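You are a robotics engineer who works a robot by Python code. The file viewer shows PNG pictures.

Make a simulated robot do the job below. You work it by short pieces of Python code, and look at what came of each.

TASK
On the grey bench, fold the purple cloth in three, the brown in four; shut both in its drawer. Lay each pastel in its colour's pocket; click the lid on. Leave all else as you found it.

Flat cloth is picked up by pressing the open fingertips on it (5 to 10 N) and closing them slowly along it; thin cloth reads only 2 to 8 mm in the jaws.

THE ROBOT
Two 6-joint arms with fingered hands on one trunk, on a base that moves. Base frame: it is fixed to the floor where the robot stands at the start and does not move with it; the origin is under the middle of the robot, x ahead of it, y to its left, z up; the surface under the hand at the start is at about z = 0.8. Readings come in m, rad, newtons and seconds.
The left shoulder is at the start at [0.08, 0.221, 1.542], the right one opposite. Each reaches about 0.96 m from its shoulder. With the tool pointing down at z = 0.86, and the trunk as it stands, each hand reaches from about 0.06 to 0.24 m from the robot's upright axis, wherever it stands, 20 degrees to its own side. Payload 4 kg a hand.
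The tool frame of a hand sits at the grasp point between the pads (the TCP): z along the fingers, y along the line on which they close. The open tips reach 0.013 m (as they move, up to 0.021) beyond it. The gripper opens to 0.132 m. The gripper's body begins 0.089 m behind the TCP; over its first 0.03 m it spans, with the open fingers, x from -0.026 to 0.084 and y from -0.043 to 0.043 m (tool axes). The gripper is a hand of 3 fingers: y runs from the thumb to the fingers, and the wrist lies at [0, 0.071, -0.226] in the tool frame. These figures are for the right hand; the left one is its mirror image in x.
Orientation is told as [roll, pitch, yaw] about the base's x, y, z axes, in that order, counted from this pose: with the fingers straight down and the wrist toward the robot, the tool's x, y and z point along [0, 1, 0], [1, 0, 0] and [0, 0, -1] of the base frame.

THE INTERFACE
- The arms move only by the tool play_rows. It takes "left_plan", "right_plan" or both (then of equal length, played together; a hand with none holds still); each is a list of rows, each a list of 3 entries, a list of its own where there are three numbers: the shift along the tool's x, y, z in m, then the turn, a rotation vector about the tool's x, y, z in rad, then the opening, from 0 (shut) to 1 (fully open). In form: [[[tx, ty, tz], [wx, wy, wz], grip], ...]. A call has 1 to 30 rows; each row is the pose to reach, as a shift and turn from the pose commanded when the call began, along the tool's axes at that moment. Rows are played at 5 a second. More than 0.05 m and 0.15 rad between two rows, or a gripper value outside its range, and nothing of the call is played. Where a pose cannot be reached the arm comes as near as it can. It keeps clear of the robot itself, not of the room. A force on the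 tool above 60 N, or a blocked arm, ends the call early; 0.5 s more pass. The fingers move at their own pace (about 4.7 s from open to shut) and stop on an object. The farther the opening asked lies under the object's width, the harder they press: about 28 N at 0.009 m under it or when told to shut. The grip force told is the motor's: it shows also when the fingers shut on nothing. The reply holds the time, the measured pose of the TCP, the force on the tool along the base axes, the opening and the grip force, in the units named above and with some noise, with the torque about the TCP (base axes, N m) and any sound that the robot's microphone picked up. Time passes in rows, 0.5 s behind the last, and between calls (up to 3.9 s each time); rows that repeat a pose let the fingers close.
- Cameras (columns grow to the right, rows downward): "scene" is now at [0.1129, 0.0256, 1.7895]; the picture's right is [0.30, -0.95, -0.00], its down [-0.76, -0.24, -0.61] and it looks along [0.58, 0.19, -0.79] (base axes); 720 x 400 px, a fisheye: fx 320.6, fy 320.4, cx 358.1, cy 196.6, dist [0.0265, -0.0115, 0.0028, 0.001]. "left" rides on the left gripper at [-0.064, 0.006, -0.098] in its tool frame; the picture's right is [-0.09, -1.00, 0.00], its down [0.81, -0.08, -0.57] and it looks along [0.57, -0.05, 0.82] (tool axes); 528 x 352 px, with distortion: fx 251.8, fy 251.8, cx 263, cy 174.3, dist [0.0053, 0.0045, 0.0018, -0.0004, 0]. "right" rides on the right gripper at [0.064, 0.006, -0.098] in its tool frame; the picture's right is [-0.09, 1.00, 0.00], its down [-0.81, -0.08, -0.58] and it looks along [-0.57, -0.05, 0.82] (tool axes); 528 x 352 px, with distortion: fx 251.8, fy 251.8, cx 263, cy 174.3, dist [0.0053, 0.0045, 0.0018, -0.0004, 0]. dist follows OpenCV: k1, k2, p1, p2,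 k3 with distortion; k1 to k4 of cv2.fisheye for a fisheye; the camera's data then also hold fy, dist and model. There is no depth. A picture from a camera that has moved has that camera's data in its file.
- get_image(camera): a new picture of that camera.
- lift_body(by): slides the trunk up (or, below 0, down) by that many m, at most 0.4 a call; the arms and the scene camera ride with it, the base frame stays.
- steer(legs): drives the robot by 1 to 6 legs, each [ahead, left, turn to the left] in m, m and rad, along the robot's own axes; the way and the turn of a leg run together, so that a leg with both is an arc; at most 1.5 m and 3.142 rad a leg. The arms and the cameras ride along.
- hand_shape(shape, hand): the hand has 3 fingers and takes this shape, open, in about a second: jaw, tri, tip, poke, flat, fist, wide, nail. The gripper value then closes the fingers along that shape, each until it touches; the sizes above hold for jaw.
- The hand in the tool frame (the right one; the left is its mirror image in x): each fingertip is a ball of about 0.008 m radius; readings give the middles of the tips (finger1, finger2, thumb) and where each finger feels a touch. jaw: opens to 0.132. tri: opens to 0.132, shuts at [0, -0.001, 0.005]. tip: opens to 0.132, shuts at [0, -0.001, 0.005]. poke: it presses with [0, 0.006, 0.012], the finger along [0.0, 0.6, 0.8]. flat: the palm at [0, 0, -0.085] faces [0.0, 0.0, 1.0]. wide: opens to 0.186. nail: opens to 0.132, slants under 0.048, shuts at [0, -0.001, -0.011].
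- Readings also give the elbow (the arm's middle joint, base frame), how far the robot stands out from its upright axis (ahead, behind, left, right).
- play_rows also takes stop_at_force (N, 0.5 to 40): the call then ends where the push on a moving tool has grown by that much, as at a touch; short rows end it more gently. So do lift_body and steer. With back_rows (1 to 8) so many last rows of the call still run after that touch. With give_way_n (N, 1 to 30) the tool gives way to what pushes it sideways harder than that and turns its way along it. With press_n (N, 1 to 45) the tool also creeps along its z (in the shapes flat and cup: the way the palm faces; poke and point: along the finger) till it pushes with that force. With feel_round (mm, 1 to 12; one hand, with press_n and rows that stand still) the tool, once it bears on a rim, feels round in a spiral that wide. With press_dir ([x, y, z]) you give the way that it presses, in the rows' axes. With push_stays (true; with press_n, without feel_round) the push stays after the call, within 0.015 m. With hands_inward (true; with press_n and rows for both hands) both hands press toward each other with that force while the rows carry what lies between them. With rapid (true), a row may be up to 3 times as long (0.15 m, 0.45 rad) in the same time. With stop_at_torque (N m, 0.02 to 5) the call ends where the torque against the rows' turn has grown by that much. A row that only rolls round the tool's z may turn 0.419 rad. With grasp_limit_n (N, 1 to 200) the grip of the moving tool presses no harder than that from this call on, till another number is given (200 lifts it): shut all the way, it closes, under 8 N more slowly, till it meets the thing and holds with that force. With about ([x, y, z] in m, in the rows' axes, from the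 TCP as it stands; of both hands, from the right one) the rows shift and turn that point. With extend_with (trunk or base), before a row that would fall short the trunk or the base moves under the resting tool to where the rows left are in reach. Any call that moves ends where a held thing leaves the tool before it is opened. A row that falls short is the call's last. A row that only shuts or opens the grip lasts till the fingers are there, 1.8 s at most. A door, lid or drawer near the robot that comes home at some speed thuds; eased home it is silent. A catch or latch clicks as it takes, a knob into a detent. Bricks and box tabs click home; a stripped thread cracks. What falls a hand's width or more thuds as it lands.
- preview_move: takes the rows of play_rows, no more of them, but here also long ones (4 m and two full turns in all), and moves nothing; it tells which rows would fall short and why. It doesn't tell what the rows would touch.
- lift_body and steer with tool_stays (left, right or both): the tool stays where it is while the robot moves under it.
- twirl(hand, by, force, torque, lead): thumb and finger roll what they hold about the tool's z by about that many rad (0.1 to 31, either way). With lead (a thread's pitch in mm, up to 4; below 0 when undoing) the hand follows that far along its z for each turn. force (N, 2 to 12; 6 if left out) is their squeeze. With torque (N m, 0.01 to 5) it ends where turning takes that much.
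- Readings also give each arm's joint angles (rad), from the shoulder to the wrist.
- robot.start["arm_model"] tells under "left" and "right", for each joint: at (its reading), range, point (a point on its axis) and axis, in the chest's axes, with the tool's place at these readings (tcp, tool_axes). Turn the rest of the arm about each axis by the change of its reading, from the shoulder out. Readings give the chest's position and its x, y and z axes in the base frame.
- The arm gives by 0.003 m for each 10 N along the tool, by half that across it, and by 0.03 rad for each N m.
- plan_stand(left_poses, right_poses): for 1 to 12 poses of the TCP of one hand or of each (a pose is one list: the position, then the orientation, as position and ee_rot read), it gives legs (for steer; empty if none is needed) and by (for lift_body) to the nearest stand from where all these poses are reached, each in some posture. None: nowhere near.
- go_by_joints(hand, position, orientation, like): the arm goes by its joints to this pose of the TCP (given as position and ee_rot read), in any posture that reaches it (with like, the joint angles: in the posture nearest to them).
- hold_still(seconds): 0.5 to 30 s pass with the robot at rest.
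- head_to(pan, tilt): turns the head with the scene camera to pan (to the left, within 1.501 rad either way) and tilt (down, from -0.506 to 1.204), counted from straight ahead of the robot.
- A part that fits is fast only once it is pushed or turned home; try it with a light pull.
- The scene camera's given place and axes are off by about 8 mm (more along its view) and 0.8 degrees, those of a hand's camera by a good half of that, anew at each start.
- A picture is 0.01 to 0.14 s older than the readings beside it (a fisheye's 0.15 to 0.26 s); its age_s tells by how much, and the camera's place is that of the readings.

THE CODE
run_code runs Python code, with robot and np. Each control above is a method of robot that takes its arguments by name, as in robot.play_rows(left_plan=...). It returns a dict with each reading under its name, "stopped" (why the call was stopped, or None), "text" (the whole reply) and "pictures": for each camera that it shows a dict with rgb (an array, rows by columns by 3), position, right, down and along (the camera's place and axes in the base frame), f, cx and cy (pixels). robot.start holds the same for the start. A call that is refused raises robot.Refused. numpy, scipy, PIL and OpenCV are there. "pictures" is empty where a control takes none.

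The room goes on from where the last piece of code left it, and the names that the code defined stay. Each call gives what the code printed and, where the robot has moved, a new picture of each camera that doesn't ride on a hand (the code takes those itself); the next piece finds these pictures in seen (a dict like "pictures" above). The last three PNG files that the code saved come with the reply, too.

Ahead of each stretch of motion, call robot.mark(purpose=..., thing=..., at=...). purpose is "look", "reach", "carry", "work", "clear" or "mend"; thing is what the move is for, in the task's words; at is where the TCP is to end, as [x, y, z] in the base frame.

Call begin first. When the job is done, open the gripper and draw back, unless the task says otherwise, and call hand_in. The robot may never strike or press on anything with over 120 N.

Request:
begin()

```text
The code runs in /workdir/runs/start0.
t: 0.0
left_position: [0.4998, 0.2677, 0.8296]
left_ee_rot: [0.0, 0.0, 0.0]
left_contact_force: [0.0, 0.0, 0.0]
left_torque: [0.0, 0.0, 0.0]
left_gripper_width: 0.1318
left_finger_force: 0.1
left_shape: jaw
left_fingertips: [[-0.012, 0.0741, 0.0048], [0.0124, 0.0738, 0.0041], [0.0004, -0.0753, 0.0032]]
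left_joint angles: [0.096, 0.405, 0.0, 0.81, -0.065, -1.908, -0.094]
left_elbow: [0.262, 0.238, 1.212]
right_position: [0.5691, -0.1012, 0.9127]
right_ee_rot: [0.0, 0.003, 0.0]
right_contact_force: [0.0, 0.0, 0.0]
right_torque: [0.0, 0.0, 0.0]
right_gripper_width: 0.1318
right_finger_force: 0.0
right_shape: jaw
right_fingertips: [[0.0124, 0.0739, 0.0051], [-0.0116, 0.0737, 0.0048], [0.0006, -0.0752, 0.0033]]
right_joint angles: [-0.211, 0.609, 0.0, 0.73, 0.15, -2.019, 0.229]
right_elbow: [0.32, -0.169, 1.256]
trunk travel left (down, up): [-0.795, 0.045]
robot x, y, heading: [-0.0021, 0.0004, -0.005]
stands out: [0.7, 0.29, 0.31, 0.3]
chest position: [0.0048, 0.0007, 1.5419]
chest axes: [[1.0, 0.0, -0.0031], [0.0, 1.0, -0.0005], [0.0031, 0.0005, 1.0]]
head pan, tilt: [0.311, 0.913]
at 0 s; pictures: scene
```

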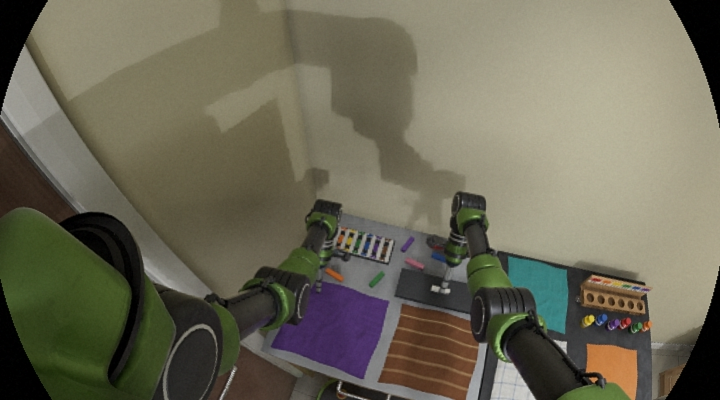

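```python
from PIL import Image
import cv2, json
print(robot.start.keys())
def save(p,name,scale=2,crop=None):
    im=Image.fromarray(p['rgb'])
    if crop: im=im.crop(crop)
    im=im.resize((int(im.width*scale),int(im.height*scale)),Image.LANCZOS); im.save(name)
P={}
for c in ['scene','left','right']:
    r=robot.get_image(camera=c)
    P[c]=r['pictures'][c]
    print({k:v for k,v in P[c].items() if k!='rgb'})
save(P['scene'],'s.png',3.5,(250,180,680,400))
save(P['left'],'l.png',2)
save(P['right'],'r.png',2)
print(robot.start['arm_model'])
```

```text
dict_keys(['stopped', 'text', 't', 'left_position', 'left_ee_rot', 'left_contact_force', 'left_torque', 'left_gripper_width', 'left_finger_force', 'left_shape', 'left_fingertips', 'left_joint angles', 'left_elbow', 'right_position', 'right_ee_rot', 'right_contact_force', 'right_torque', 'right_gripper_width', 'right_finger_force', 'right_shape', 'right_fingertips', 'right_joint angles', 'right_elbow', 'trunk travel left (down, up)', 'robot x, y, heading', 'stands out', 'chest position', 'chest axes', 'head pan, tilt', 'pictures', 'arm_model'])
{'position': array([0.1129, 0.0256, 1.7895]), 'right': array([ 3.049e-01, -9.524e-01, -5.000e-04]), 'down': array([-0.7552, -0.2415, -0.6094]), 'along': array([ 0.5802,  0.1862, -0.7929]), 'f': 320.6, 'cx': 358.1, 'cy': 196.6, 'fy': 320.4, 'dist': array([ 0.0265, -0.0115,  0.0028,  0.001 ]), 'model': 'fisheye', 'age_s': 0.214}
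{'position': array([0.5064, 0.2038, 0.9276]), 'right': array([-0.9958, -0.0912, -0.0015]), 'down': array([-0.0755,  0.8151,  0.5743]), 'along': array([-0.0512,  0.572 , -0.8186]), 'f': 251.8, 'cx': 263.0, 'cy': 174.3, 'fy': 251.8, 'dist': array([ 0.0053,  0.0045,  0.0018, -0.0004,  0.    ]), 'model': 'radial', 'age_s': 0.028}
{'position': array([ 0.5754, -0.0365,  1.0102]), 'right': array([ 9.954e-01, -9.490e-02, -6.000e-04]), 'down': array([-0.0773, -0.8139,  0.5757]), 'along': array([-0.0551, -0.5731, -0.8177]), 'f': 251.8, 'cx': 263.0, 'cy': 174.3, 'fy': 251.8, 'dist': array([ 0.0053,  0.0045,  0.0018, -0.0004,  0.    ]), 'model': 'radial', 'age_s': 0.035}
{'left': {'at': [0.09529, 0.40422, 0.0, 0.80983, -0.0644, -1.90677, -0.0946], 'range': [[-1.8675, 1.8675], [-1.15192, 2.16421], [0.0, 0.0], [0.03491, 2.56563], [-2.86234, 2.86234], [-2.00713, 2.00713], [-3.00197, 3.00197]], 'point': [[0.0749, 0.2201, 0.1041], [0.0752, 0.2201, 0.0005], [0.1196, 0.2244, -0.1028], [0.2578, 0.2376, -0.3288], [0.3469, 0.2462, -0.4023], [0.5641, 0.2669, -0.4829], [0.5194, 0.2669, -0.5367]], 'axis': [[-0.0031, -0.0005, 1.0], [0.0951, -0.9955, -0.0002], [0.0, 0.0, 0.0], [0.0951, -0.9955, -0.0002], [-0.9338, -0.0893, 0.3464], [0.0728, -0.9955, -0.0605], [0.6385, -0.0001, 0.7696]], 'slides': [False, False, False, False, False, False, False], 'tcp': [0.4946, 0.267, -0.7089], 'tool_axes': [[-0.0001, 1.0, 0.0002], [1.0, 0.0001, 0.0055], [0.0055, 0.0002, -1.0]]}, 'right': {'at': [-0.21084, 0.60842, 0.0, 0.72955, 0.1501, -2.02022, 0.22864], 'range': [[-1.8675, 1.8675], [-1.15192, 2.16421], [0.0, 0.0], [0.03491, 2.56563], [-2.86234, 2.86234], [-2.00713, 2.00713], [-3.00197, 3.00197]], 'point': [[0.0749, -0.2216, 0.1039], [0.0752, -0.2215, 0.0003], [0.1384, -0.208, -0.0918], [0.3162, -0.17, -0.285],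 [0.4119, -0.1495, -0.3468], [0.6334, -0.1021, -0.3998], [0.5886, -0.1021, -0.4536]], 'axis': [[0.0031, 0.0005, -1.0], [0.2093, -0.9778, 0.0002], [0.0, 0.0, 0.0], [0.2093, -0.9778, 0.0002], [0.9522, 0.2038, -0.2277], [0.1737, -0.974, -0.1454], [-0.6401, 0.0006, -0.7683]], 'slides': [False, False, False, False, False, False, False], 'tcp': [0.5634, -0.102, -0.6257], 'tool_axes': [[0.0005, 1.0, 0.0003], [1.0, -0.0005, 0.0035], [0.0035, 0.0003, -1.0]]}}
at 0 s; pictures: s.png, l.png, r.png
```

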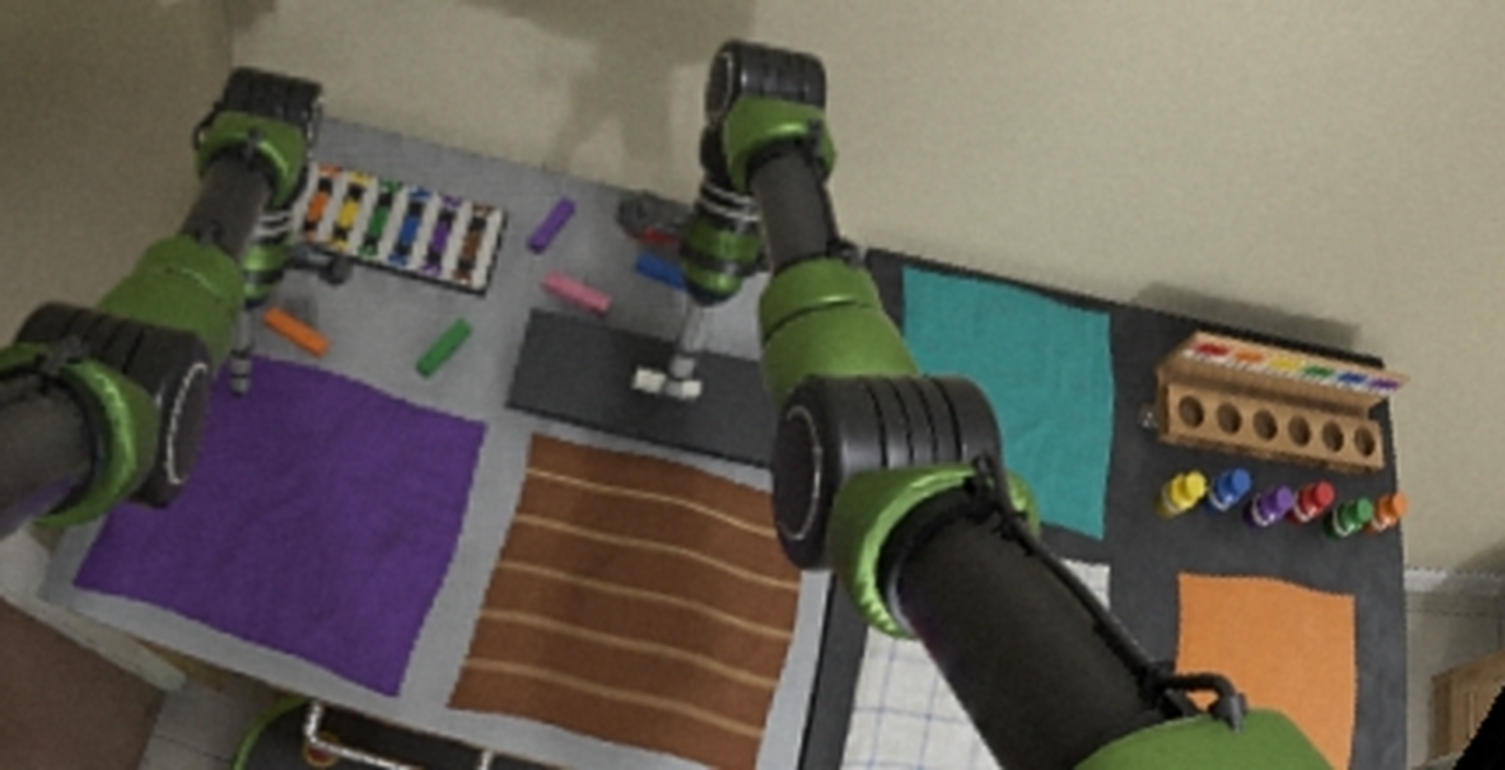

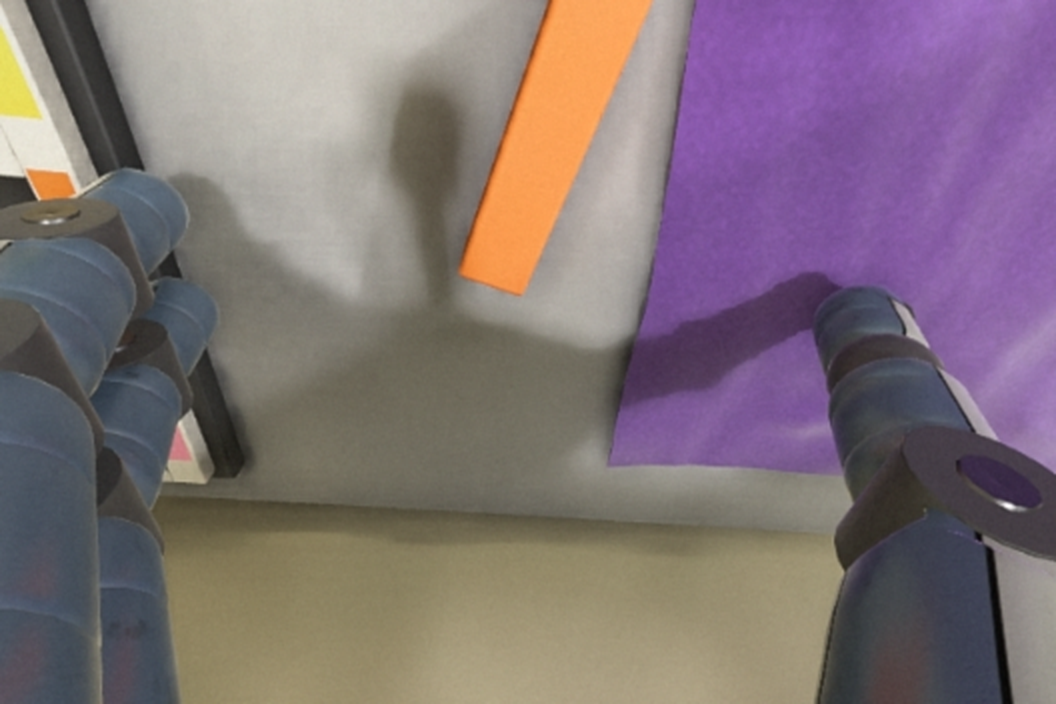

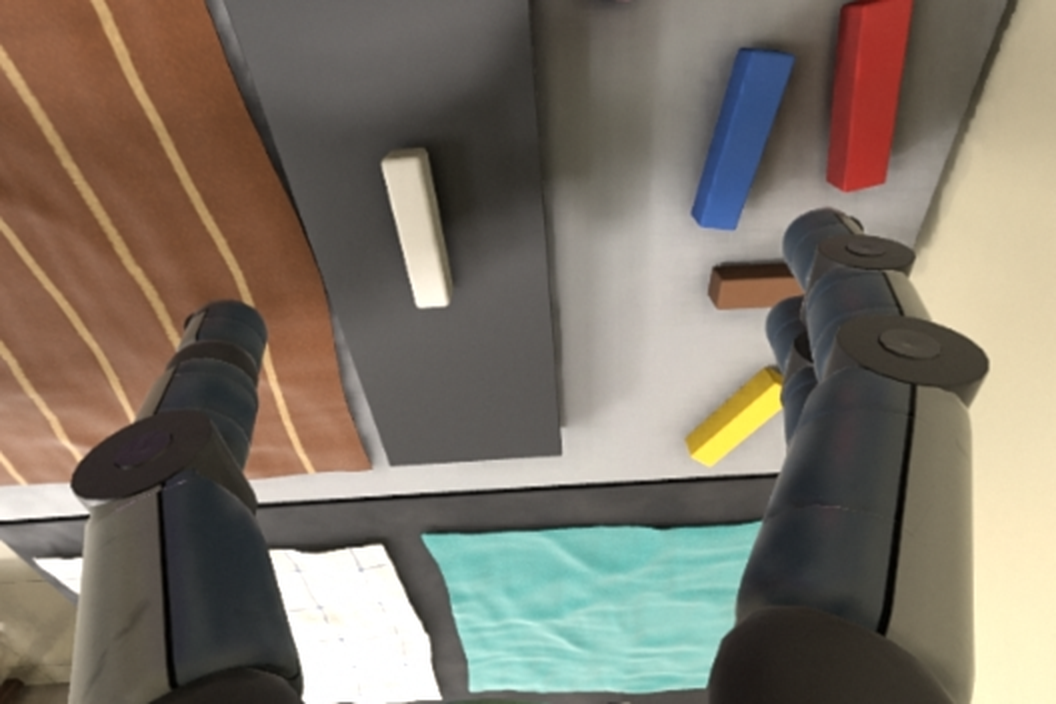

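```python
from scipy.spatial.transform import Rotation as Rot
def Kof(p): return np.array([[p['f'],0,p['cx']],[0,p.get('fy',p['f']),p['cy']],[0,0,1.]])
def Rof(p): return np.array([p['right'],p['down'],p['along']])
def proj(p,X):
    X=np.atleast_2d(np.array(X,float)); c=(X-p['position'])@Rof(p).T
    if p['model']=='fisheye':
        r=np.hypot(c[:,0],c[:,1]); th=np.arctan2(r,c[:,2]); k=p['dist']
        td=th*(1+k[0]*th**2+k[1]*th**4+k[2]*th**6+k[3]*th**8)
        s=td/np.maximum(r,1e-9)
        return np.c_[p['f']*c[:,0]*s+p['cx'],p['fy']*c[:,1]*s+p['cy']]
    z=np.where(c[:,2]>1e-3,c[:,2],1e-3)
    x=c[:,0]/z;y=c[:,1]/z;k1,k2,p1,p2,k3=p['dist'];r2=x*x+y*y
    d=1+k1*r2+k2*r2*r2+k3*r2**3
    xd=x*d+2*p1*x*y+p2*(r2+2*x*x); yd=y*d+p1*(r2+2*y*y)+2*p2*x*y
    return np.c_[p['f']*xd+p['cx'],p['fy']*yd+p['cy']]
def ray(p,uv):
    uv=np.atleast_2d(np.array(uv,float)).reshape(-1,1,2)
    if p['model']=='fisheye':
        n=cv2.fisheye.undistortPoints(uv,Kof(p),np.array(p['dist'],float))
    else: n=cv2.undistortPoints(uv,Kof(p),np.array(p['dist'],float))
    n=n.reshape(-1,2); d=np.c_[n,np.ones(len(n))]@Rof(p)
    return d/np.linalg.norm(d,axis=1,keepdims=True)
def onz(p,uv,z):
    d=ray(p,uv); t=(z-p['position'][2])/d[:,2]
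    return p['position']+d*t[:,None]
def tri(obs):
    A=np.zeros((3,3));b=np.zeros(3)
    for p,uv in obs:
        d=ray(p,uv)[0];M=np.eye(3)-np.outer(d,d);A+=M;b+=M@p['position']
    X=np.linalg.solve(A,b)
    return X,[np.round(proj(p,X)[0]-np.array(uv),1) for p,uv in obs]
def ortho(p,z,xr,yr,res=0.001,name=None,grid=0.05):
    # up = +x, left = +y
    xs=np.arange(xr[1],xr[0],-res); ys=np.arange(yr[1],yr[0],-res)
    XX,YY=np.meshgrid(xs,ys,indexing='ij')
    uv=proj(p,np.c_[XX.ravel(),YY.ravel(),np.full(XX.size,z)]).astype(np.float32)
    im=cv2.remap(p['rgb'],uv[:,0].reshape(XX.shape),uv[:,1].reshape(XX.shape),cv2.INTER_CUBIC)
    raw=im.copy()
    if grid:
        ov=im.copy()
        for x in np.arange(np.ceil(xr[0]/grid)*grid,xr[1],grid):
            r=int(round((xr[1]-x)/res)); cv2.line(ov,(0,r),(im.shape[1],r),(0,255,255),1)
        for y in np.arange(np.ceil(yr[0]/grid)*grid,yr[1],grid):
            c=int(round((yr[1]-y)/res)); cv2.line(ov,(c,0),(c,im.shape[0]),(0,255,255),1)
        im=cv2.addWeighted(ov,0.3,im,0.7,0)
        for x in np.arange(np.ceil(xr[0]/grid)*grid,xr[1],grid):
            r=int(round((xr[1]-x)/res)); cv2.putText(im,'%.2f'%x,(2,r-2),0,0.4,(255,255,0),1)
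        for y in np.arange(np.ceil(yr[0]/grid)*grid,yr[1],grid):
            c=int(round((yr[1]-y)/res)); cv2.putText(im,'%.2f'%y,(c+2,12),0,0.4,(255,255,0),1)
    if name: Image.fromarray(im).save(name)
    return raw
def pic(c): return robot.get_image(camera=c)['pictures'][c]
def avgpic(c,n=6):
    ps=[pic(c) for i in range(n)]
    p=dict(ps[-1]); p['rgb']=np.mean([q['rgb'].astype(float) for q in ps],0).round().astype(np.uint8); return p
S0=avgpic('scene'); L0=P['left']; R0=P['right']
robot.mark(purpose='look',thing='grey bench and its drawer',at=[0.5691,-0.1012,0.9127])
r=robot.head_to(pan=0.0,tilt=1.204)
print(r['text'])
S1=avgpic('scene')
save(S1,'s.png',2)
ortho(S1,0.8,(0.05,0.85),(-0.5,0.55),0.0008,'o.png')
```

```text
t: 1.2
left_position: [0.5, 0.2679, 0.8294]
left_ee_rot: [-0.002, 0.002, 0.0]
left_contact_force: [-0.1, -0.3, 0.3]
left_torque: [0.05, -0.03, -0.02]
left_gripper_width: 0.1318
left_finger_force: 0.0
left_shape: jaw
left_fingertips: [[-0.012, 0.0741, 0.0048], [0.0124, 0.0738, 0.0041], [0.0004, -0.0753, 0.0032]]
left_joint angles: [0.096, 0.407, 0.0, 0.805, -0.065, -1.906, -0.094]
left_elbow: [0.262, 0.238, 1.213]
right_position: [0.5691, -0.1012, 0.9125]
right_ee_rot: [-0.002, 0.003, 0.0]
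right_contact_force: [-0.2, 0.0, 0.0]
right_torque: [0.0, -0.02, 0.02]
right_gripper_width: 0.1318
right_finger_force: 0.1
right_shape: jaw
right_fingertips: [[0.0124, 0.0739, 0.0051], [-0.0116, 0.0737, 0.0048], [0.0006, -0.0752, 0.0033]]
right_joint angles: [-0.211, 0.611, 0.0, 0.724, 0.15, -2.019, 0.229]
right_elbow: [0.321, -0.169, 1.257]
trunk travel left (down, up): [-0.795, 0.045]
robot x, y, heading: [-0.0021, 0.0004, -0.005]
stands out: [0.7, 0.29, 0.31, 0.3]
chest position: [0.0048, 0.0007, 1.5419]
chest axes: [[1.0, 0.0, -0.0031], [0.0, 1.0, -0.0005], [0.0031, 0.0005, 1.0]]
head pan, tilt: [0.002, 1.199]
at 1 s; pictures: scene, s.png, o.png
```

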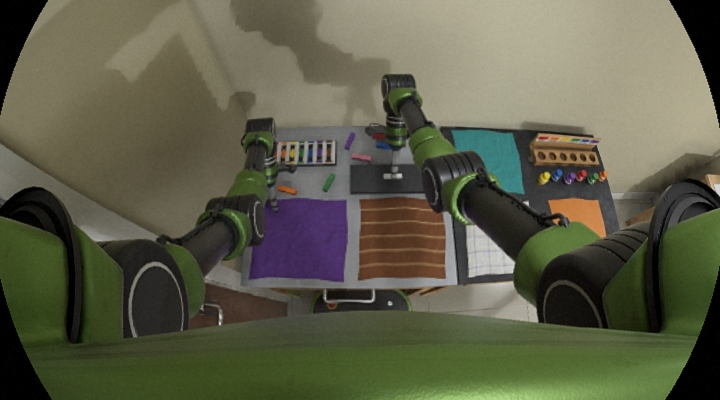

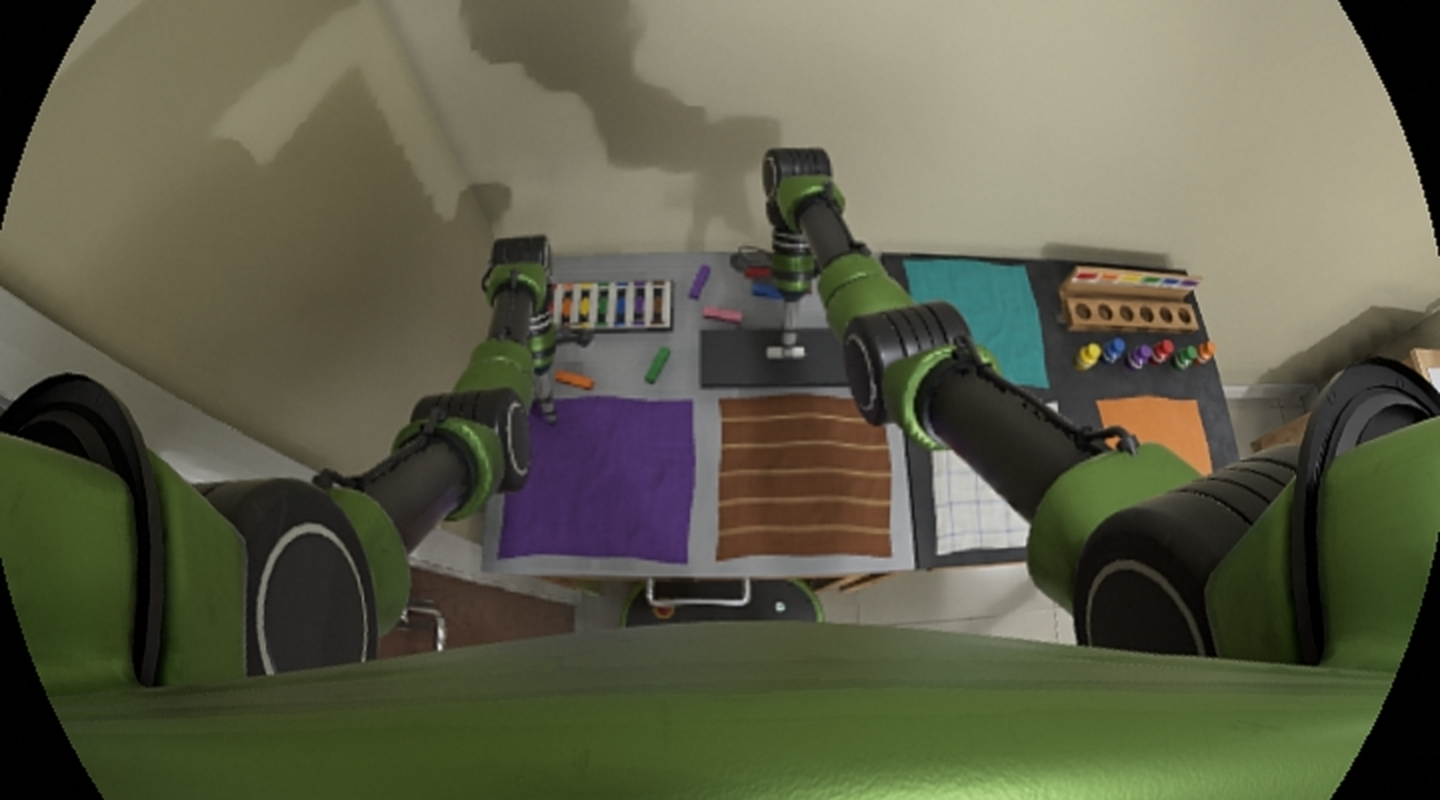

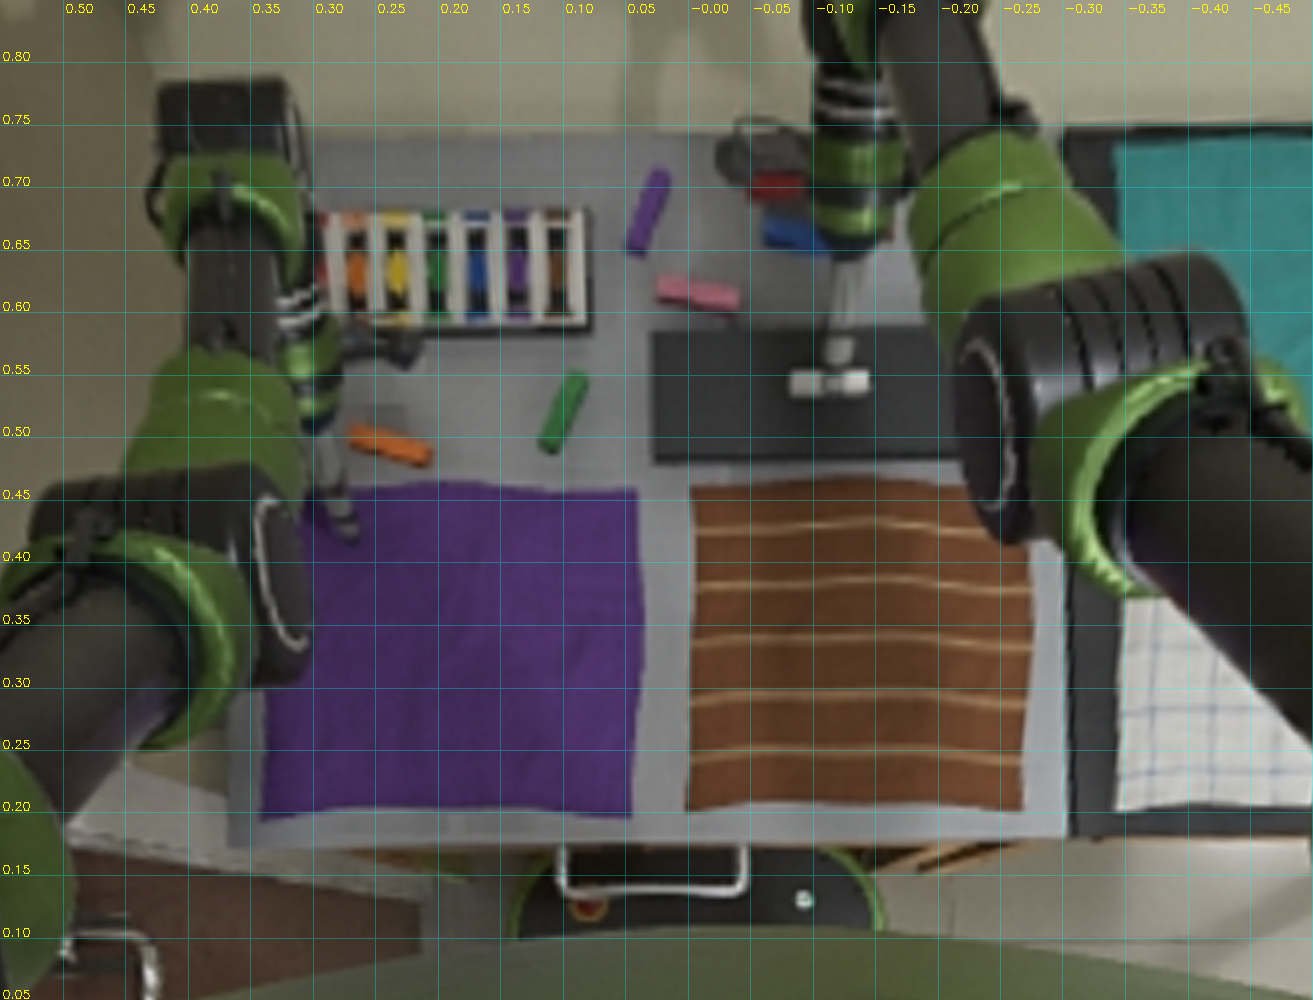

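```python
from scipy.optimize import least_squares
AM=robot.start['arm_model']
R00=np.array([[0,1,0],[1,0,0],[0,0,-1.]]).T
def R_of(rpy): return Rot.from_euler('xyz',rpy).as_matrix()@R00
def rpy_of(R): return Rot.from_matrix(R@R00.T).as_euler('xyz')
def fk(h,q,full=False):
    m=AM[h]; R=np.eye(3); t=np.zeros(3); pts=[]
    for i in range(7):
        a=np.array(m['axis'][i]); p=np.array(m['point'][i])
        pts.append(R@p+t)
        if i==2: continue
        Ri=Rot.from_rotvec(a/np.linalg.norm(a)*(q[i]-m['at'][i])).as_matrix()
        t=R@(p-Ri@p)+t; R=R@Ri
    pos=R@np.array(m['tcp'])+t; Rt=R@np.array(m['tool_axes']).T
    return (pos,Rt,np.array(pts)) if full else (pos,Rt)
IDX=[0,1,3,4,5,6]
def ik(h,pos,R,q0,chest,CA=np.eye(3)):
    m=AM[h]; lo=np.array([m['range'][i][0] for i in IDX]); hi=np.array([m['range'][i][1] for i in IDX])
    pc=CA@(np.array(pos)-chest); Rc=CA@R
    def f(x):
        q=np.zeros(7);q[IDX]=x; p,Rt=fk(h,q)
        return np.r_[(p-pc),0.2*Rot.from_matrix(Rt@Rc.T).as_rotvec()]
    s=least_squares(f,np.clip(np.array(q0)[IDX],lo+1e-4,hi-1e-4),bounds=(lo,hi))
    q=np.zeros(7);q[IDX]=s.x
    return q,np.linalg.norm(s.fun)
st=r
ch=np.array(st['chest position']);CA=np.array(st['chest axes'])
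for h in ['left','right']:
    p,R=fk(h,st[h+'_joint angles']); print(ch+CA.T@p,st[h+'_position'])
np.set_printoptions(precision=3,suppress=True,linewidth=160)
for dz in [0,-0.15,-0.3]:
  for yaw in [0,-45,-90,90,180]:
    out=[]
    for x in [0.2,0.3,0.4,0.5,0.6,0.7,0.8]:
        q=np.array(st['left_joint angles'])
        for yy in np.linspace(0,yaw,5):
            q,e=ik('left',[x,0.15,0.83],R_of([0,0,np.radians(yy)]),q,ch+[0,0,dz])
        out.append('%s(%.2f,%.2f,%.2f)'%('ok' if e<1e-3 else 'XX',q[4],q[5],q[6]))
    print(dz,yaw,' '.join(out))
save(S1,'s.png',5,(230,250,480,330))
```

```text
[0.49746452 0.26786626 0.83130555] [0.5, 0.2679, 0.8294]
[ 0.56624187 -0.10158889  0.91429732] [0.5691, -0.1012, 0.9125]
0 0 ok(0.25,-1.95,0.37) XX(0.17,-2.01,0.27) XX(0.13,-2.01,0.20) ok(0.10,-1.88,0.14) XX(0.08,-1.56,0.10) XX(0.07,-1.42,0.08) XX(0.06,-1.29,0.07)
0 -45 ok(-0.11,-1.99,-0.17) ok(-0.25,-2.01,-0.39) ok(-0.32,-1.96,-0.50) ok(-0.34,-1.83,-0.52) XX(-0.36,-1.49,-0.45) XX(-0.38,-1.35,-0.46) XX(-0.40,-1.21,-0.46)
0 -90 ok(-0.44,-1.83,-0.69) ok(-0.58,-1.74,-0.98) ok(-0.63,-1.66,-1.11) ok(-0.65,-1.56,-1.14) XX(-0.71,-1.24,-0.96) XX(-0.74,-1.09,-0.96) XX(-0.78,-0.95,-0.94)
0 90 ok(0.73,-1.29,1.33) ok(0.72,-1.37,1.40) ok(0.71,-1.41,1.43) ok(0.71,-1.38,1.41) XX(0.84,-1.05,1.05) XX(0.82,-0.98,1.10) XX(0.86,-0.86,1.06)
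0 180 XX(0.28,-0.38,3.00) XX(0.24,-0.51,3.00) XX(0.22,-0.60,3.00) XX(0.20,-0.62,3.00) XX(0.22,-0.22,3.00) XX(2.80,0.24,0.44) XX(2.71,0.14,0.50)
-0.15 0 XX(0.30,-2.01,0.59) XX(0.20,-2.01,0.39) XX(0.15,-2.01,0.28) XX(0.13,-2.01,0.22) XX(0.08,-2.01,0.13) XX(0.07,-1.79,0.10) XX(0.06,-1.61,0.08)
-0.15 -45 XX(-0.15,-2.01,-0.30) XX(-0.29,-2.01,-0.57) XX(-0.37,-2.01,-0.70) XX(-0.42,-2.01,-0.76) XX(-0.41,-2.01,-0.67) XX(-0.38,-1.71,-0.56) XX(-0.39,-1.52,-0.55)
-0.15 -90 XX(-0.50,-2.01,-0.96) XX(-0.65,-2.01,-1.25) ok(-0.70,-2.01,-1.39) ok(-0.70,-1.92,-1.44) ok(-0.69,-1.79,-1.41) ok(-0.69,-1.37,-1.12) XX(-0.70,-1.23,-1.13)
-0.15 90 ok(0.70,-1.58,1.58) ok(0.71,-1.70,1.68) ok(0.71,-1.74,1.72) ok(0.71,-1.73,1.70) ok(0.70,-1.65,1.64) XX(0.75,-1.24,1.26) XX(0.75,-1.13,1.27)
-0.15 180 XX(0.26,-0.71,3.00) XX(0.23,-0.89,3.00) XX(0.20,-1.01,3.00) XX(0.17,-1.06,3.00) XX(0.15,-1.03,3.00) XX(0.18,-0.56,3.00) XX(0.18,-0.36,3.00)
-0.3 0 XX(0.36,-2.01,0.86) XX(0.22,-2.01,0.51) XX(0.18,-2.01,0.35) XX(0.16,-2.01,0.28) XX(0.09,-2.01,0.16) XX(0.07,-2.01,0.11) XX(0.06,-1.91,0.10)
-0.3 -45 XX(-0.19,-2.01,-0.49) XX(-0.32,-2.01,-0.73) XX(-0.43,-2.01,-0.86) XX(-0.53,-2.01,-0.96) XX(-0.40,-2.01,-0.68) XX(-0.40,-1.93,-0.63) XX(-0.41,-1.81,-0.65)
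-0.3 -90 XX(-0.57,-2.01,-1.30) XX(-0.68,-2.01,-1.53) XX(-0.78,-2.01,-1.69) XX(-0.82,-2.01,-1.75) XX(-0.68,-1.84,-1.31) XX(-0.68,-1.64,-1.28) XX(-0.68,-1.50,-1.30)
-0.3 90 XX(0.84,-2.01,1.94) XX(0.79,-2.01,2.03) XX(0.80,-2.01,2.04) XX(0.80,-2.01,2.00) XX(0.72,-1.72,1.52) XX(0.71,-1.53,1.46) XX(0.71,-1.40,1.45)
-0.3 180 XX(0.30,-0.63,3.00) XX(0.26,-1.37,3.00) XX(0.16,-1.48,3.00) XX(0.08,-1.52,3.00) XX(0.15,-1.17,3.00) XX(0.15,-0.96,3.00) XX(0.16,-0.72,3.00)
at 1 s; pictures: s.png
```

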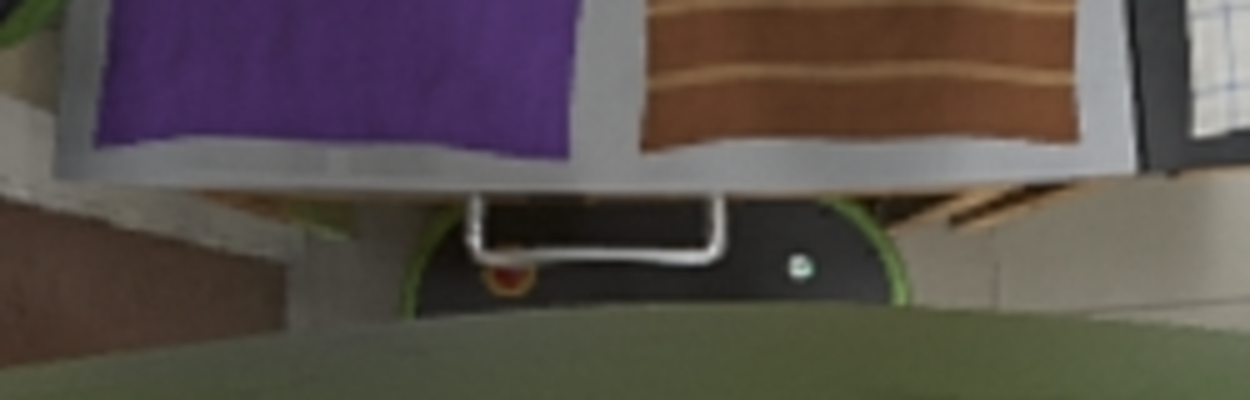

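```python
print('floor door',onz(S1,[[575/2,605/2],[575/2,630/2],[615/2,600/2]],0))
d=ray(S1,[[497/2,230/2],[440/2,115/2],[385/2,25/2]])
for dd in d:
    t=(0.76-S1['position'][0])/dd[0]; print('corner',S1['position']+t*dd)
print('left edge',onz(L0,[[100,249],[250,256],[400,265]],0.8))
print('back edge',onz(R0,[[505,10],[460,125]],0.8))
print('purple corner',onz(L0,[[305,232.5]],0.8), 'brown corner',onz(R0,[[186,234.5]],0.8))
print('door handle',[onz(S1,[[440/2,615/2],[410/2,610/2]],z) for z in (0.95,1.05)])
ortho(L0,0.8,(0.35,0.7),(0.15,0.45),0.0005,'l.png')
ortho(R0,0.8,(0.3,0.8),(-0.4,0.05),0.0006,'r.png')
save(S1,'s.png',4,(100,150,330,380))
```

```text
floor door [[0.154 0.387 0.   ]
 [0.085 0.385 0.   ]
 [0.172 0.276 0.   ]]
corner [0.76  0.396 0.86 ]
corner [0.76  0.399 1.155]
corner [0.76  0.418 1.329]
left edge [[0.618 0.375 0.8  ]
 [0.501 0.373 0.8  ]
 [0.378 0.373 0.8  ]]
back edge [[ 0.741 -0.061  0.8  ]
 [ 0.742 -0.147  0.8  ]]
purple corner [[0.463 0.342 0.8  ]] brown corner [[ 0.459 -0.265  0.8  ]]
door handle [array([[0.097, 0.365, 0.95 ],
       [0.099, 0.411, 0.95 ]]), array([[0.096, 0.321, 1.05 ],
       [0.099, 0.361, 1.05 ]])]
at 1 s; pictures: l.png, r.png, s.png
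```

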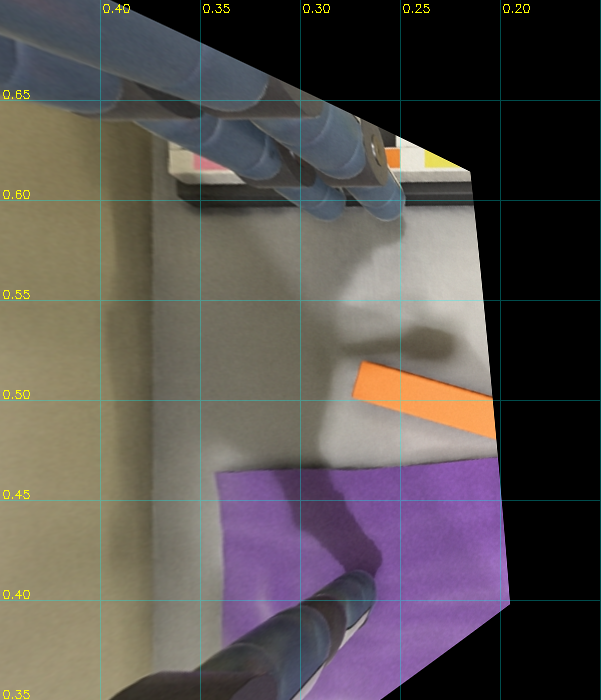

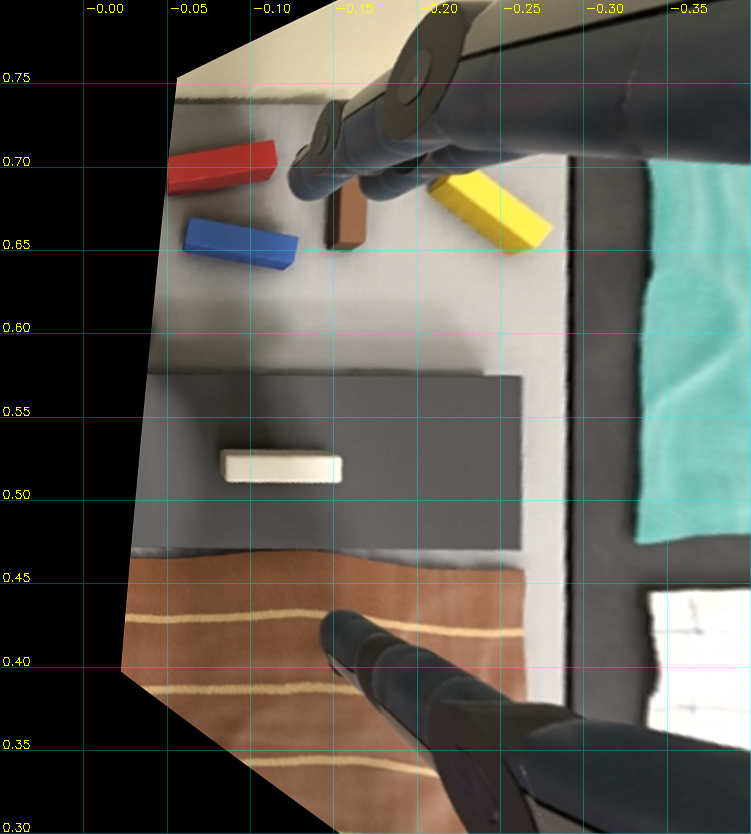

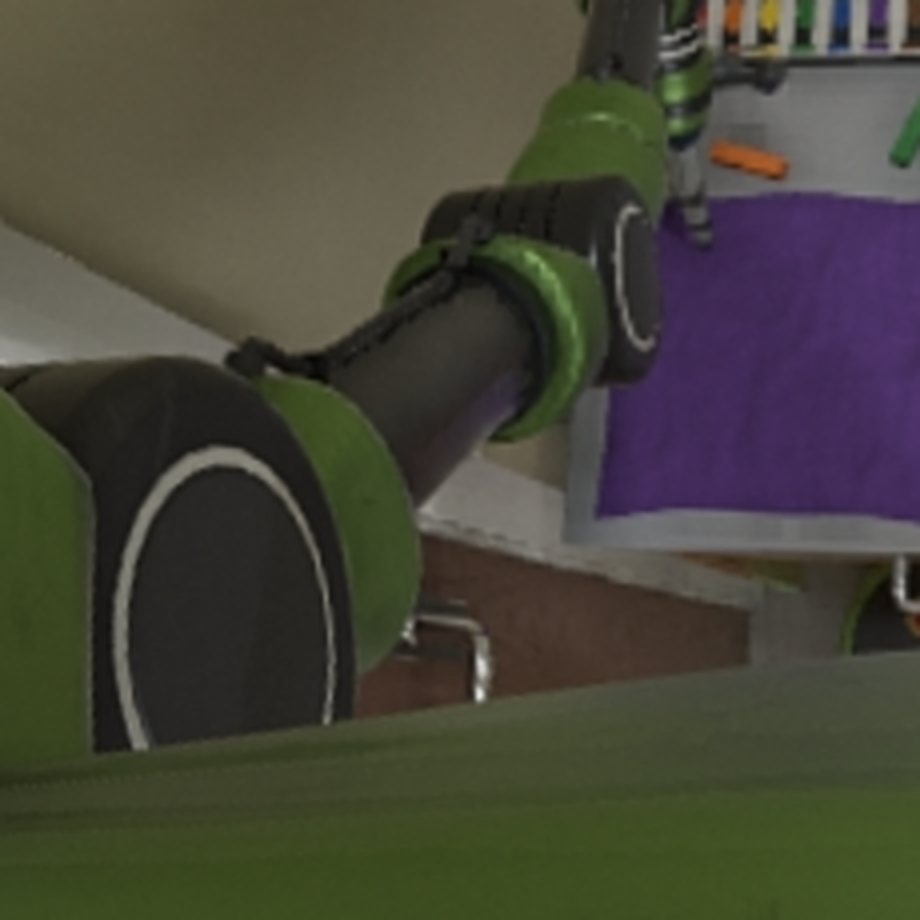

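```python
def jr(q): return '[%s]'%' '.join('%.2f'%v for v in np.array(q)[IDX])
for bx in [0,-0.1]:
  for dz in [0.04]:
    for h,y in [('left',0.30),('right',0.085),('left',-0.04),('right',-0.225)]:
        for x in [0.22,0.3,0.37,0.44]:
            q,e=ik(h,[x,y,0.813],R_of([0,0,0]),st[h+'_joint angles'],ch+[bx,0,dz])
            pts=fk(h,q,True)[2]+ch+[bx,0,dz]
            print(bx,dz,h,x,y,'ok' if e<1e-3 else 'XX %.3f'%e,jr(q),'elbow',pts[3],'wr',pts[5])
def rows_to(h,poses,cur):
    p0,R0=cur; out=[]
    for p,R,g in poses:
        out.append([list(map(float,R0.T@(np.array(p)-p0))),list(map(float,Rot.from_matrix(R0.T@R).as_rotvec())),float(g)])
    return out
CUR={h:(np.array(robot.start[h+'_position']),R_of(robot.start[h+'_ee_rot'])) for h in ['left','right']}
I0=R_of([0,0,0])
for x in [0.22,0.3,0.37,0.44]:
    pr=robot.preview_move(left_plan=rows_to('left',[([x,0.30,0.9],I0,.3),([x,0.30,0.813],I0,.3)],CUR['left']),right_plan=rows_to('right',[([x,0.085,0.9],I0,.3),([x,0.085,0.813],I0,.3)],CUR['right']))
    print(x,pr['text'])
```

```text
0 0.04 left 0.22 0.3 ok [0.36 -0.30 1.45 -0.24 -1.81 -0.34] elbow [0.013 0.195 1.212] wr [0.291 0.3   1.039]
0 0.04 left 0.3 0.3 ok [0.27 -0.10 1.28 -0.18 -1.85 -0.26] elbow [0.08  0.221 1.205] wr [0.371 0.3   1.039]
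0 0.04 left 0.37 0.3 ok [0.22 0.09 1.06 -0.14 -1.84 -0.20] elbow [0.151 0.236 1.212] wr [0.441 0.3   1.039]
0 0.04 left 0.44 0.3 ok [0.18 0.33 0.72 -0.12 -1.74 -0.16] elbow [0.237 0.25  1.241] wr [0.511 0.3   1.039]
0 0.04 right 0.22 0.085 ok [-0.97 0.10 1.05 0.56 -1.59 0.85] elbow [ 0.123 -0.16   1.213] wr [0.291 0.085 1.039]
0 0.04 right 0.3 0.085 ok [-0.81 0.27 0.82 0.49 -1.61 0.70] elbow [ 0.174 -0.122  1.231] wr [0.371 0.085 1.039]
0 0.04 right 0.37 0.085 ok [-0.70 0.57 0.29 0.43 -1.45 0.52] elbow [ 0.26  -0.068  1.288] wr [0.441 0.085 1.039]
0 0.04 right 0.44 0.085 XX 0.026 [-0.62 0.65 0.21 0.39 -1.38 0.45] elbow [ 0.29  -0.07   1.308] wr [0.482 0.067 1.057]
0 0.04 left 0.22 -0.04 ok [-0.90 -0.01 1.18 0.53 -1.64 0.80] elbow [0.103 0.194 1.207] wr [ 0.291 -0.04   1.039]
0 0.04 left 0.3 -0.04 ok [-0.73 0.16 0.97 0.45 -1.68 0.66] elbow [0.153 0.156 1.218] wr [ 0.371 -0.04   1.039]
0 0.04 left 0.37 -0.04 ok [-0.63 0.37 0.66 0.39 -1.63 0.53] elbow [0.219 0.121 1.246] wr [ 0.441 -0.04   1.039]
0 0.04 left 0.44 -0.04 XX 0.014 [-0.55 0.64 0.21 0.35 -1.43 0.40] elbow [0.297 0.089 1.304] wr [ 0.495 -0.032  1.049]
0 0.04 right 0.22 -0.225 ok [0.02 -0.33 1.47 -0.01 -1.84 -0.02] elbow [-0.005 -0.219  1.215] wr [ 0.291 -0.225  1.039]
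0 0.04 right 0.3 -0.225 ok [0.02 -0.13 1.30 -0.01 -1.87 -0.01] elbow [ 0.07  -0.22   1.205] wr [ 0.371 -0.225  1.039]
0 0.04 right 0.37 -0.225 ok [0.01 0.06 1.09 -0.01 -1.86 -0.01] elbow [ 0.143 -0.221  1.21 ] wr [ 0.441 -0.225  1.039]
0 0.04 right 0.44 -0.225 ok [0.01 0.30 0.77 -0.01 -1.77 -0.01] elbow [ 0.229 -0.222  1.236] wr [ 0.511 -0.225  1.039]
-0.1 0.04 left 0.22 0.3 ok [0.25 -0.05 1.22 -0.17 -1.85 -0.24] elbow [-0.001  0.226  1.206] wr [0.291 0.3   1.039]
-0.1 0.04 left 0.3 0.3 ok [0.20 0.18 0.94 -0.13 -1.81 -0.19] elbow [0.085 0.242 1.221] wr [0.371 0.3   1.039]
-0.1 0.04 left 0.37 0.3 ok [0.17 0.51 0.42 -0.11 -1.62 -0.14] elbow [0.193 0.257 1.273] wr [0.441 0.3   1.039]
-0.1 0.04 left 0.44 0.3 XX 0.030 [0.15 0.66 0.21 -0.10 -1.46 -0.11] elbow [0.237 0.259 1.31 ] wr [0.472 0.295 1.06 ]
-0.1 0.04 right 0.22 0.085 ok [-0.78 0.32 0.73 0.47 -1.59 0.66] elbow [ 0.092 -0.111  1.239] wr [0.291 0.085 1.039]
-0.1 0.04 right 0.3 0.085 XX 0.011 [-0.67 0.63 0.21 0.41 -1.40 0.48] elbow [ 0.178 -0.065  1.302] wr [0.359 0.077 1.046]
-0.1 0.04 right 0.37 0.085 XX 0.039 [-0.59 0.67 0.21 0.37 -1.37 0.42] elbow [ 0.198 -0.074  1.312] wr [0.397 0.06  1.065]
-0.1 0.04 right 0.44 0.085 XX 0.070 [-0.53 0.70 0.21 0.33 -1.32 0.38] elbow [ 0.215 -0.083  1.322] wr [0.429 0.043 1.084]
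-0.1 0.04 left 0.22 -0.04 ok [-0.70 0.21 0.90 0.43 -1.67 0.62] elbow [0.069 0.147 1.224] wr [ 0.291 -0.04   1.039]
-0.1 0.04 left 0.3 -0.04 ok [-0.59 0.53 0.38 0.37 -1.52 0.45] elbow [0.166 0.097 1.279] wr [ 0.371 -0.04   1.039]
-0.1 0.04 left 0.37 -0.04 XX 0.027 [-0.52 0.65 0.21 0.33 -1.41 0.37] elbow [0.205 0.092 1.308] wr [ 0.41  -0.025  1.058]
-0.1 0.04 left 0.44 -0.04 XX 0.059 [-0.47 0.69 0.21 0.29 -1.36 0.33] elbow [0.221 0.1   1.318] wr [ 0.44  -0.009  1.078]
-0.1 0.04 right 0.22 -0.225 ok [0.01 -0.08 1.25 -0.01 -1.87 -0.01] elbow [-0.01  -0.221  1.205] wr [ 0.291 -0.225  1.039]
-0.1 0.04 right 0.3 -0.225 ok [0.01 0.16 0.97 -0.01 -1.83 -0.01] elbow [ 0.077 -0.222  1.218] wr [ 0.371 -0.225  1.039]
-0.1 0.04 right 0.37 -0.225 ok [0.01 0.45 0.52 -0.01 -1.67 -0.01] elbow [ 0.179 -0.223  1.262] wr [ 0.441 -0.225  1.039]
-0.1 0.04 right 0.44 -0.225 XX 0.027 [0.01 0.65 0.21 -0.01 -1.47 -0.01] elbow [ 0.239 -0.223  1.308] wr [ 0.476 -0.225  1.058]
0.22 left hand would fall short: row 1, 2 (row 1: joint 5 at its end (1 is at the shoulder); short by 0.248 m and 0.0 rad; another posture of the arm reaches the last pose; with extend_with the robot looks for a place from which the rows are in reach)
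right hand would fall short: row 1, 2 (row 1: joint 5 at its end (1 is at the shoulder); short by 0.395 m and 0.0 rad; another posture of the arm reaches the last pose; with extend_with the robot looks for a place from which the rows are in reach)
left fingertips at the last pose, as now bent (base frame): [[0.293, 0.288, 0.809], [0.293, 0.312, 0.809], [0.144, 0.3, 0.81]]
right fingertips at the last pose, as now bent (base frame): [[0.293, 0.097, 0.809], [0.293, 0.073, 0.809], [0.144, 0.085, 0.809]]
0.3 left hand would fall short: row 1, 2 (row 1: joint 5 at its end (1 is at the shoulder); short by 0.177 m and 0.0 rad; another posture of the arm reaches the last pose; with extend_with the robot looks for a place from which the rows are in reach)
right hand would fall short: row 1, 2 (row 1: joint 5 at its end (1 is at the shoulder); short by 0.325 m and 0.0 rad; another posture of the arm reaches the last pose; with extend_with the robot looks for a place from which the rows are in reach)
left fingertips at the last pose, as now bent (base frame): [[0.373, 0.288, 0.809], [0.373, 0.312, 0.809], [0.224, 0.3, 0.81]]
right fingertips at the last pose, as now bent (base frame): [[0.373, 0.097, 0.809], [0.373, 0.073, 0.809], [0.224, 0.085, 0.81]]
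0.37 left hand would fall short: row 1, 2 (row 1: joint 5 at its end (1 is at the shoulder); short by 0.119 m and 0.0 rad; another posture of the arm reaches the last pose; with extend_with the robot looks for a place from which the rows are in reach)
right hand would fall short: row 1, 2 (row 1: joint 5 at its end (1 is at the shoulder); short by 0.27 m and 0.0 rad; another posture of the arm reaches the last pose; with extend_with the robot looks for a place from which the rows are in reach)
left fingertips at the last pose, as now bent (base frame): [[0.443, 0.288, 0.809], [0.443, 0.312, 0.809], [0.294, 0.3, 0.81]]
right fingertips at the last pose, as now bent (base frame): [[0.443, 0.097, 0.809], [0.443, 0.073, 0.809], [0.294, 0.085, 0.81]]
0.44 left hand would fall short: row 1, 2 (row 1: joint 5 at its end (1 is at the shoulder); short by 0.07 m and 0.0 rad; another posture of the arm reaches the last pose; with extend_with the robot looks for a place from which the rows are in reach)
right hand would fall short: row 1, 2 (row 1: joint 5 at its end (1 is at the shoulder); short by 0.216 m and 0.0 rad; the last pose is in reach with the trunk moved by -0.1 m; with extend_with the robot looks for a place from which the rows are in reach)
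left fingertips at the last pose, as now bent (base frame): [[0.513, 0.288, 0.809], [0.513, 0.312, 0.809], [0.364, 0.3, 0.81]]
right fingertips at the last pose, as now bent (base frame): [[0.513, 0.096, 0.809], [0.513, 0.072, 0.809], [0.364, 0.085, 0.81]]
at 1 s; pictures: scene
```

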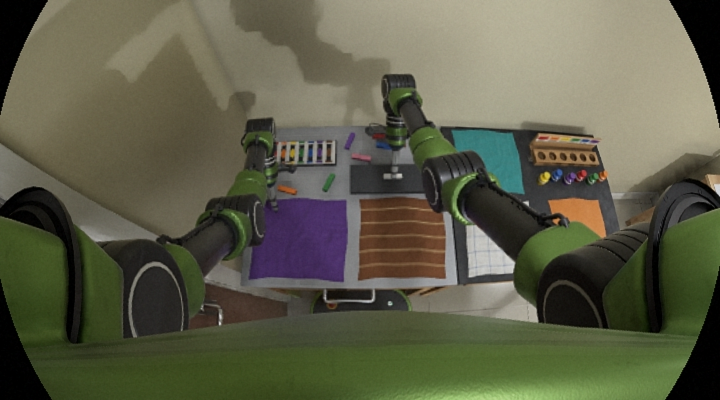

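```python
def ikall(h,pos,R,chest,n=14,seed=0,CA=np.eye(3)):
    rng=np.random.default_rng(seed); sols=[]
    for i in range(n):
        q0=np.array([rng.uniform(-1,1),rng.uniform(0,1),0,rng.uniform(.5,1.8),rng.uniform(-2.5,2.5),rng.uniform(-2,2),rng.uniform(-3,3)])
        q,e=ik(h,pos,R,q0,chest,CA)
        if e<5e-4 and not any(np.abs(q-s).max()<0.05 for s in sols): sols.append(q)
    return sols
for bx,dz in [(0,-0.05),(-0.15,-0.15),(-0.28,-0.2)]:
    c=ch+[bx,0,dz]
    for h,y in [('left',0.275),('right',0.085),('left',-0.04),('right',-0.225)]:
        for x in [0.22,0.44]:
            s=ikall(h,[x,y,0.813],R_of([0,0,np.pi]),c,8)
            print(bx,dz,h,x,y,[jr(q)+str((fk(h,q,True)[2]+c)[3]) for q in s])
```

```text
0 -0.05 left 0.22 0.275 ['[0.67 -0.73 1.96 0.62 -0.75 2.11][-0.093  0.082  1.188]', '[0.67 -0.73 1.96 -2.52 0.75 -1.03][-0.094  0.082  1.188]']
0 -0.05 left 0.44 0.275 ['[0.19 -0.21 1.66 0.17 -0.77 2.87][0.04  0.213 1.118]']
0 -0.05 right 0.22 0.085 ['[-1.35 -0.16 1.61 -0.70 -1.34 -1.66][ 0.076 -0.242  1.116]', '[-1.35 -0.16 1.61 2.44 1.34 1.48][ 0.076 -0.242  1.116]']
0 -0.05 right 0.44 0.085 ['[-0.82 0.13 1.29 2.55 0.99 1.04][ 0.141 -0.157  1.126]', '[-0.82 0.13 1.29 -0.59 -0.99 -2.11][ 0.141 -0.157  1.126]']
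0 -0.05 left 0.22 -0.04 ['[-1.32 -0.27 1.71 -0.70 -1.31 -1.68][0.065 0.283 1.121]', '[-1.32 -0.27 1.71 2.44 1.31 1.46][0.065 0.283 1.121]']
0 -0.05 left 0.44 -0.04 ['[-0.74 0.04 1.40 2.59 0.97 0.94][0.121 0.185 1.119]', '[-0.74 0.04 1.40 -0.55 -0.97 -2.20][0.121 0.185 1.119]']
0 -0.05 right 0.22 -0.225 ['[0.07 -0.78 1.98 0.10 -0.50 3.00][-0.155 -0.204  1.198]']
0 -0.05 right 0.44 -0.225 []
-0.15 -0.15 left 0.22 0.275 ['[0.24 -0.42 2.11 0.18 -1.02 2.86][-0.185  0.192  1.034]']
-0.15 -0.15 left 0.44 0.275 ['[0.12 0.16 1.55 0.09 -1.02 3.00][0.028 0.233 1.029]']
-0.15 -0.15 right 0.22 0.085 ['[-0.95 -0.02 1.76 2.58 1.33 0.97][-0.05  -0.195  1.017]', '[-0.95 -0.02 1.76 -0.57 -1.33 -2.17][-0.05  -0.195  1.017]']
-0.15 -0.15 right 0.44 0.085 ['[-0.61 0.43 1.16 -0.44 -1.04 -2.42][ 0.088 -0.111  1.068]', '[-0.61 0.43 1.16 2.70 1.04 0.73][ 0.088 -0.111  1.068]']
-0.15 -0.15 left 0.22 -0.04 ['[-0.87 -0.11 1.86 2.61 1.30 0.90][-0.071  0.224  1.015]', '[-0.87 -0.11 1.86 -0.54 -1.30 -2.24][-0.071  0.223  1.015]']
-0.15 -0.15 left 0.44 -0.04 ['[-0.54 0.36 1.28 -0.39 -1.05 -2.51][0.074 0.136 1.055]', '[-0.54 0.36 1.28 2.75 1.04 0.63][0.074 0.136 1.055]']
-0.15 -0.15 right 0.22 -0.225 []
-0.15 -0.15 right 0.44 -0.225 []
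-0.28 -0.2 left 0.22 0.275 ['[0.15 -0.06 1.95 0.11 -1.20 2.98][-0.183  0.223  0.966]']
-0.28 -0.2 left 0.44 0.275 []
-0.28 -0.2 right 0.22 0.085 ['[-0.72 0.23 1.60 2.69 1.30 0.72][-0.106 -0.139  0.986]', '[-0.72 0.23 1.60 -0.45 -1.30 -2.42][-0.106 -0.139  0.986]']
-0.28 -0.2 right 0.44 0.085 ['[-0.49 0.89 0.49 -0.44 -0.80 -2.44][ 0.079 -0.071  1.137]', '[-0.49 0.89 0.49 2.71 0.80 0.70][ 0.079 -0.071  1.138]']
-0.28 -0.2 left 0.22 -0.04 ['[-0.64 0.16 1.70 2.73 1.29 0.64][-0.122  0.163  0.978]', '[-0.64 0.16 1.70 -0.41 -1.29 -2.50][-0.122  0.163  0.978]']
-0.28 -0.2 left 0.44 -0.04 ['[-0.43 0.76 0.74 -0.35 -0.89 -2.57][0.061 0.101 1.098]', '[-0.43 0.76 0.74 2.79 0.89 0.57][0.061 0.101 1.098]']
-0.28 -0.2 right 0.22 -0.225 []
-0.28 -0.2 right 0.44 -0.225 []
at 1 s; pictures: none, as the robot has not moved
```

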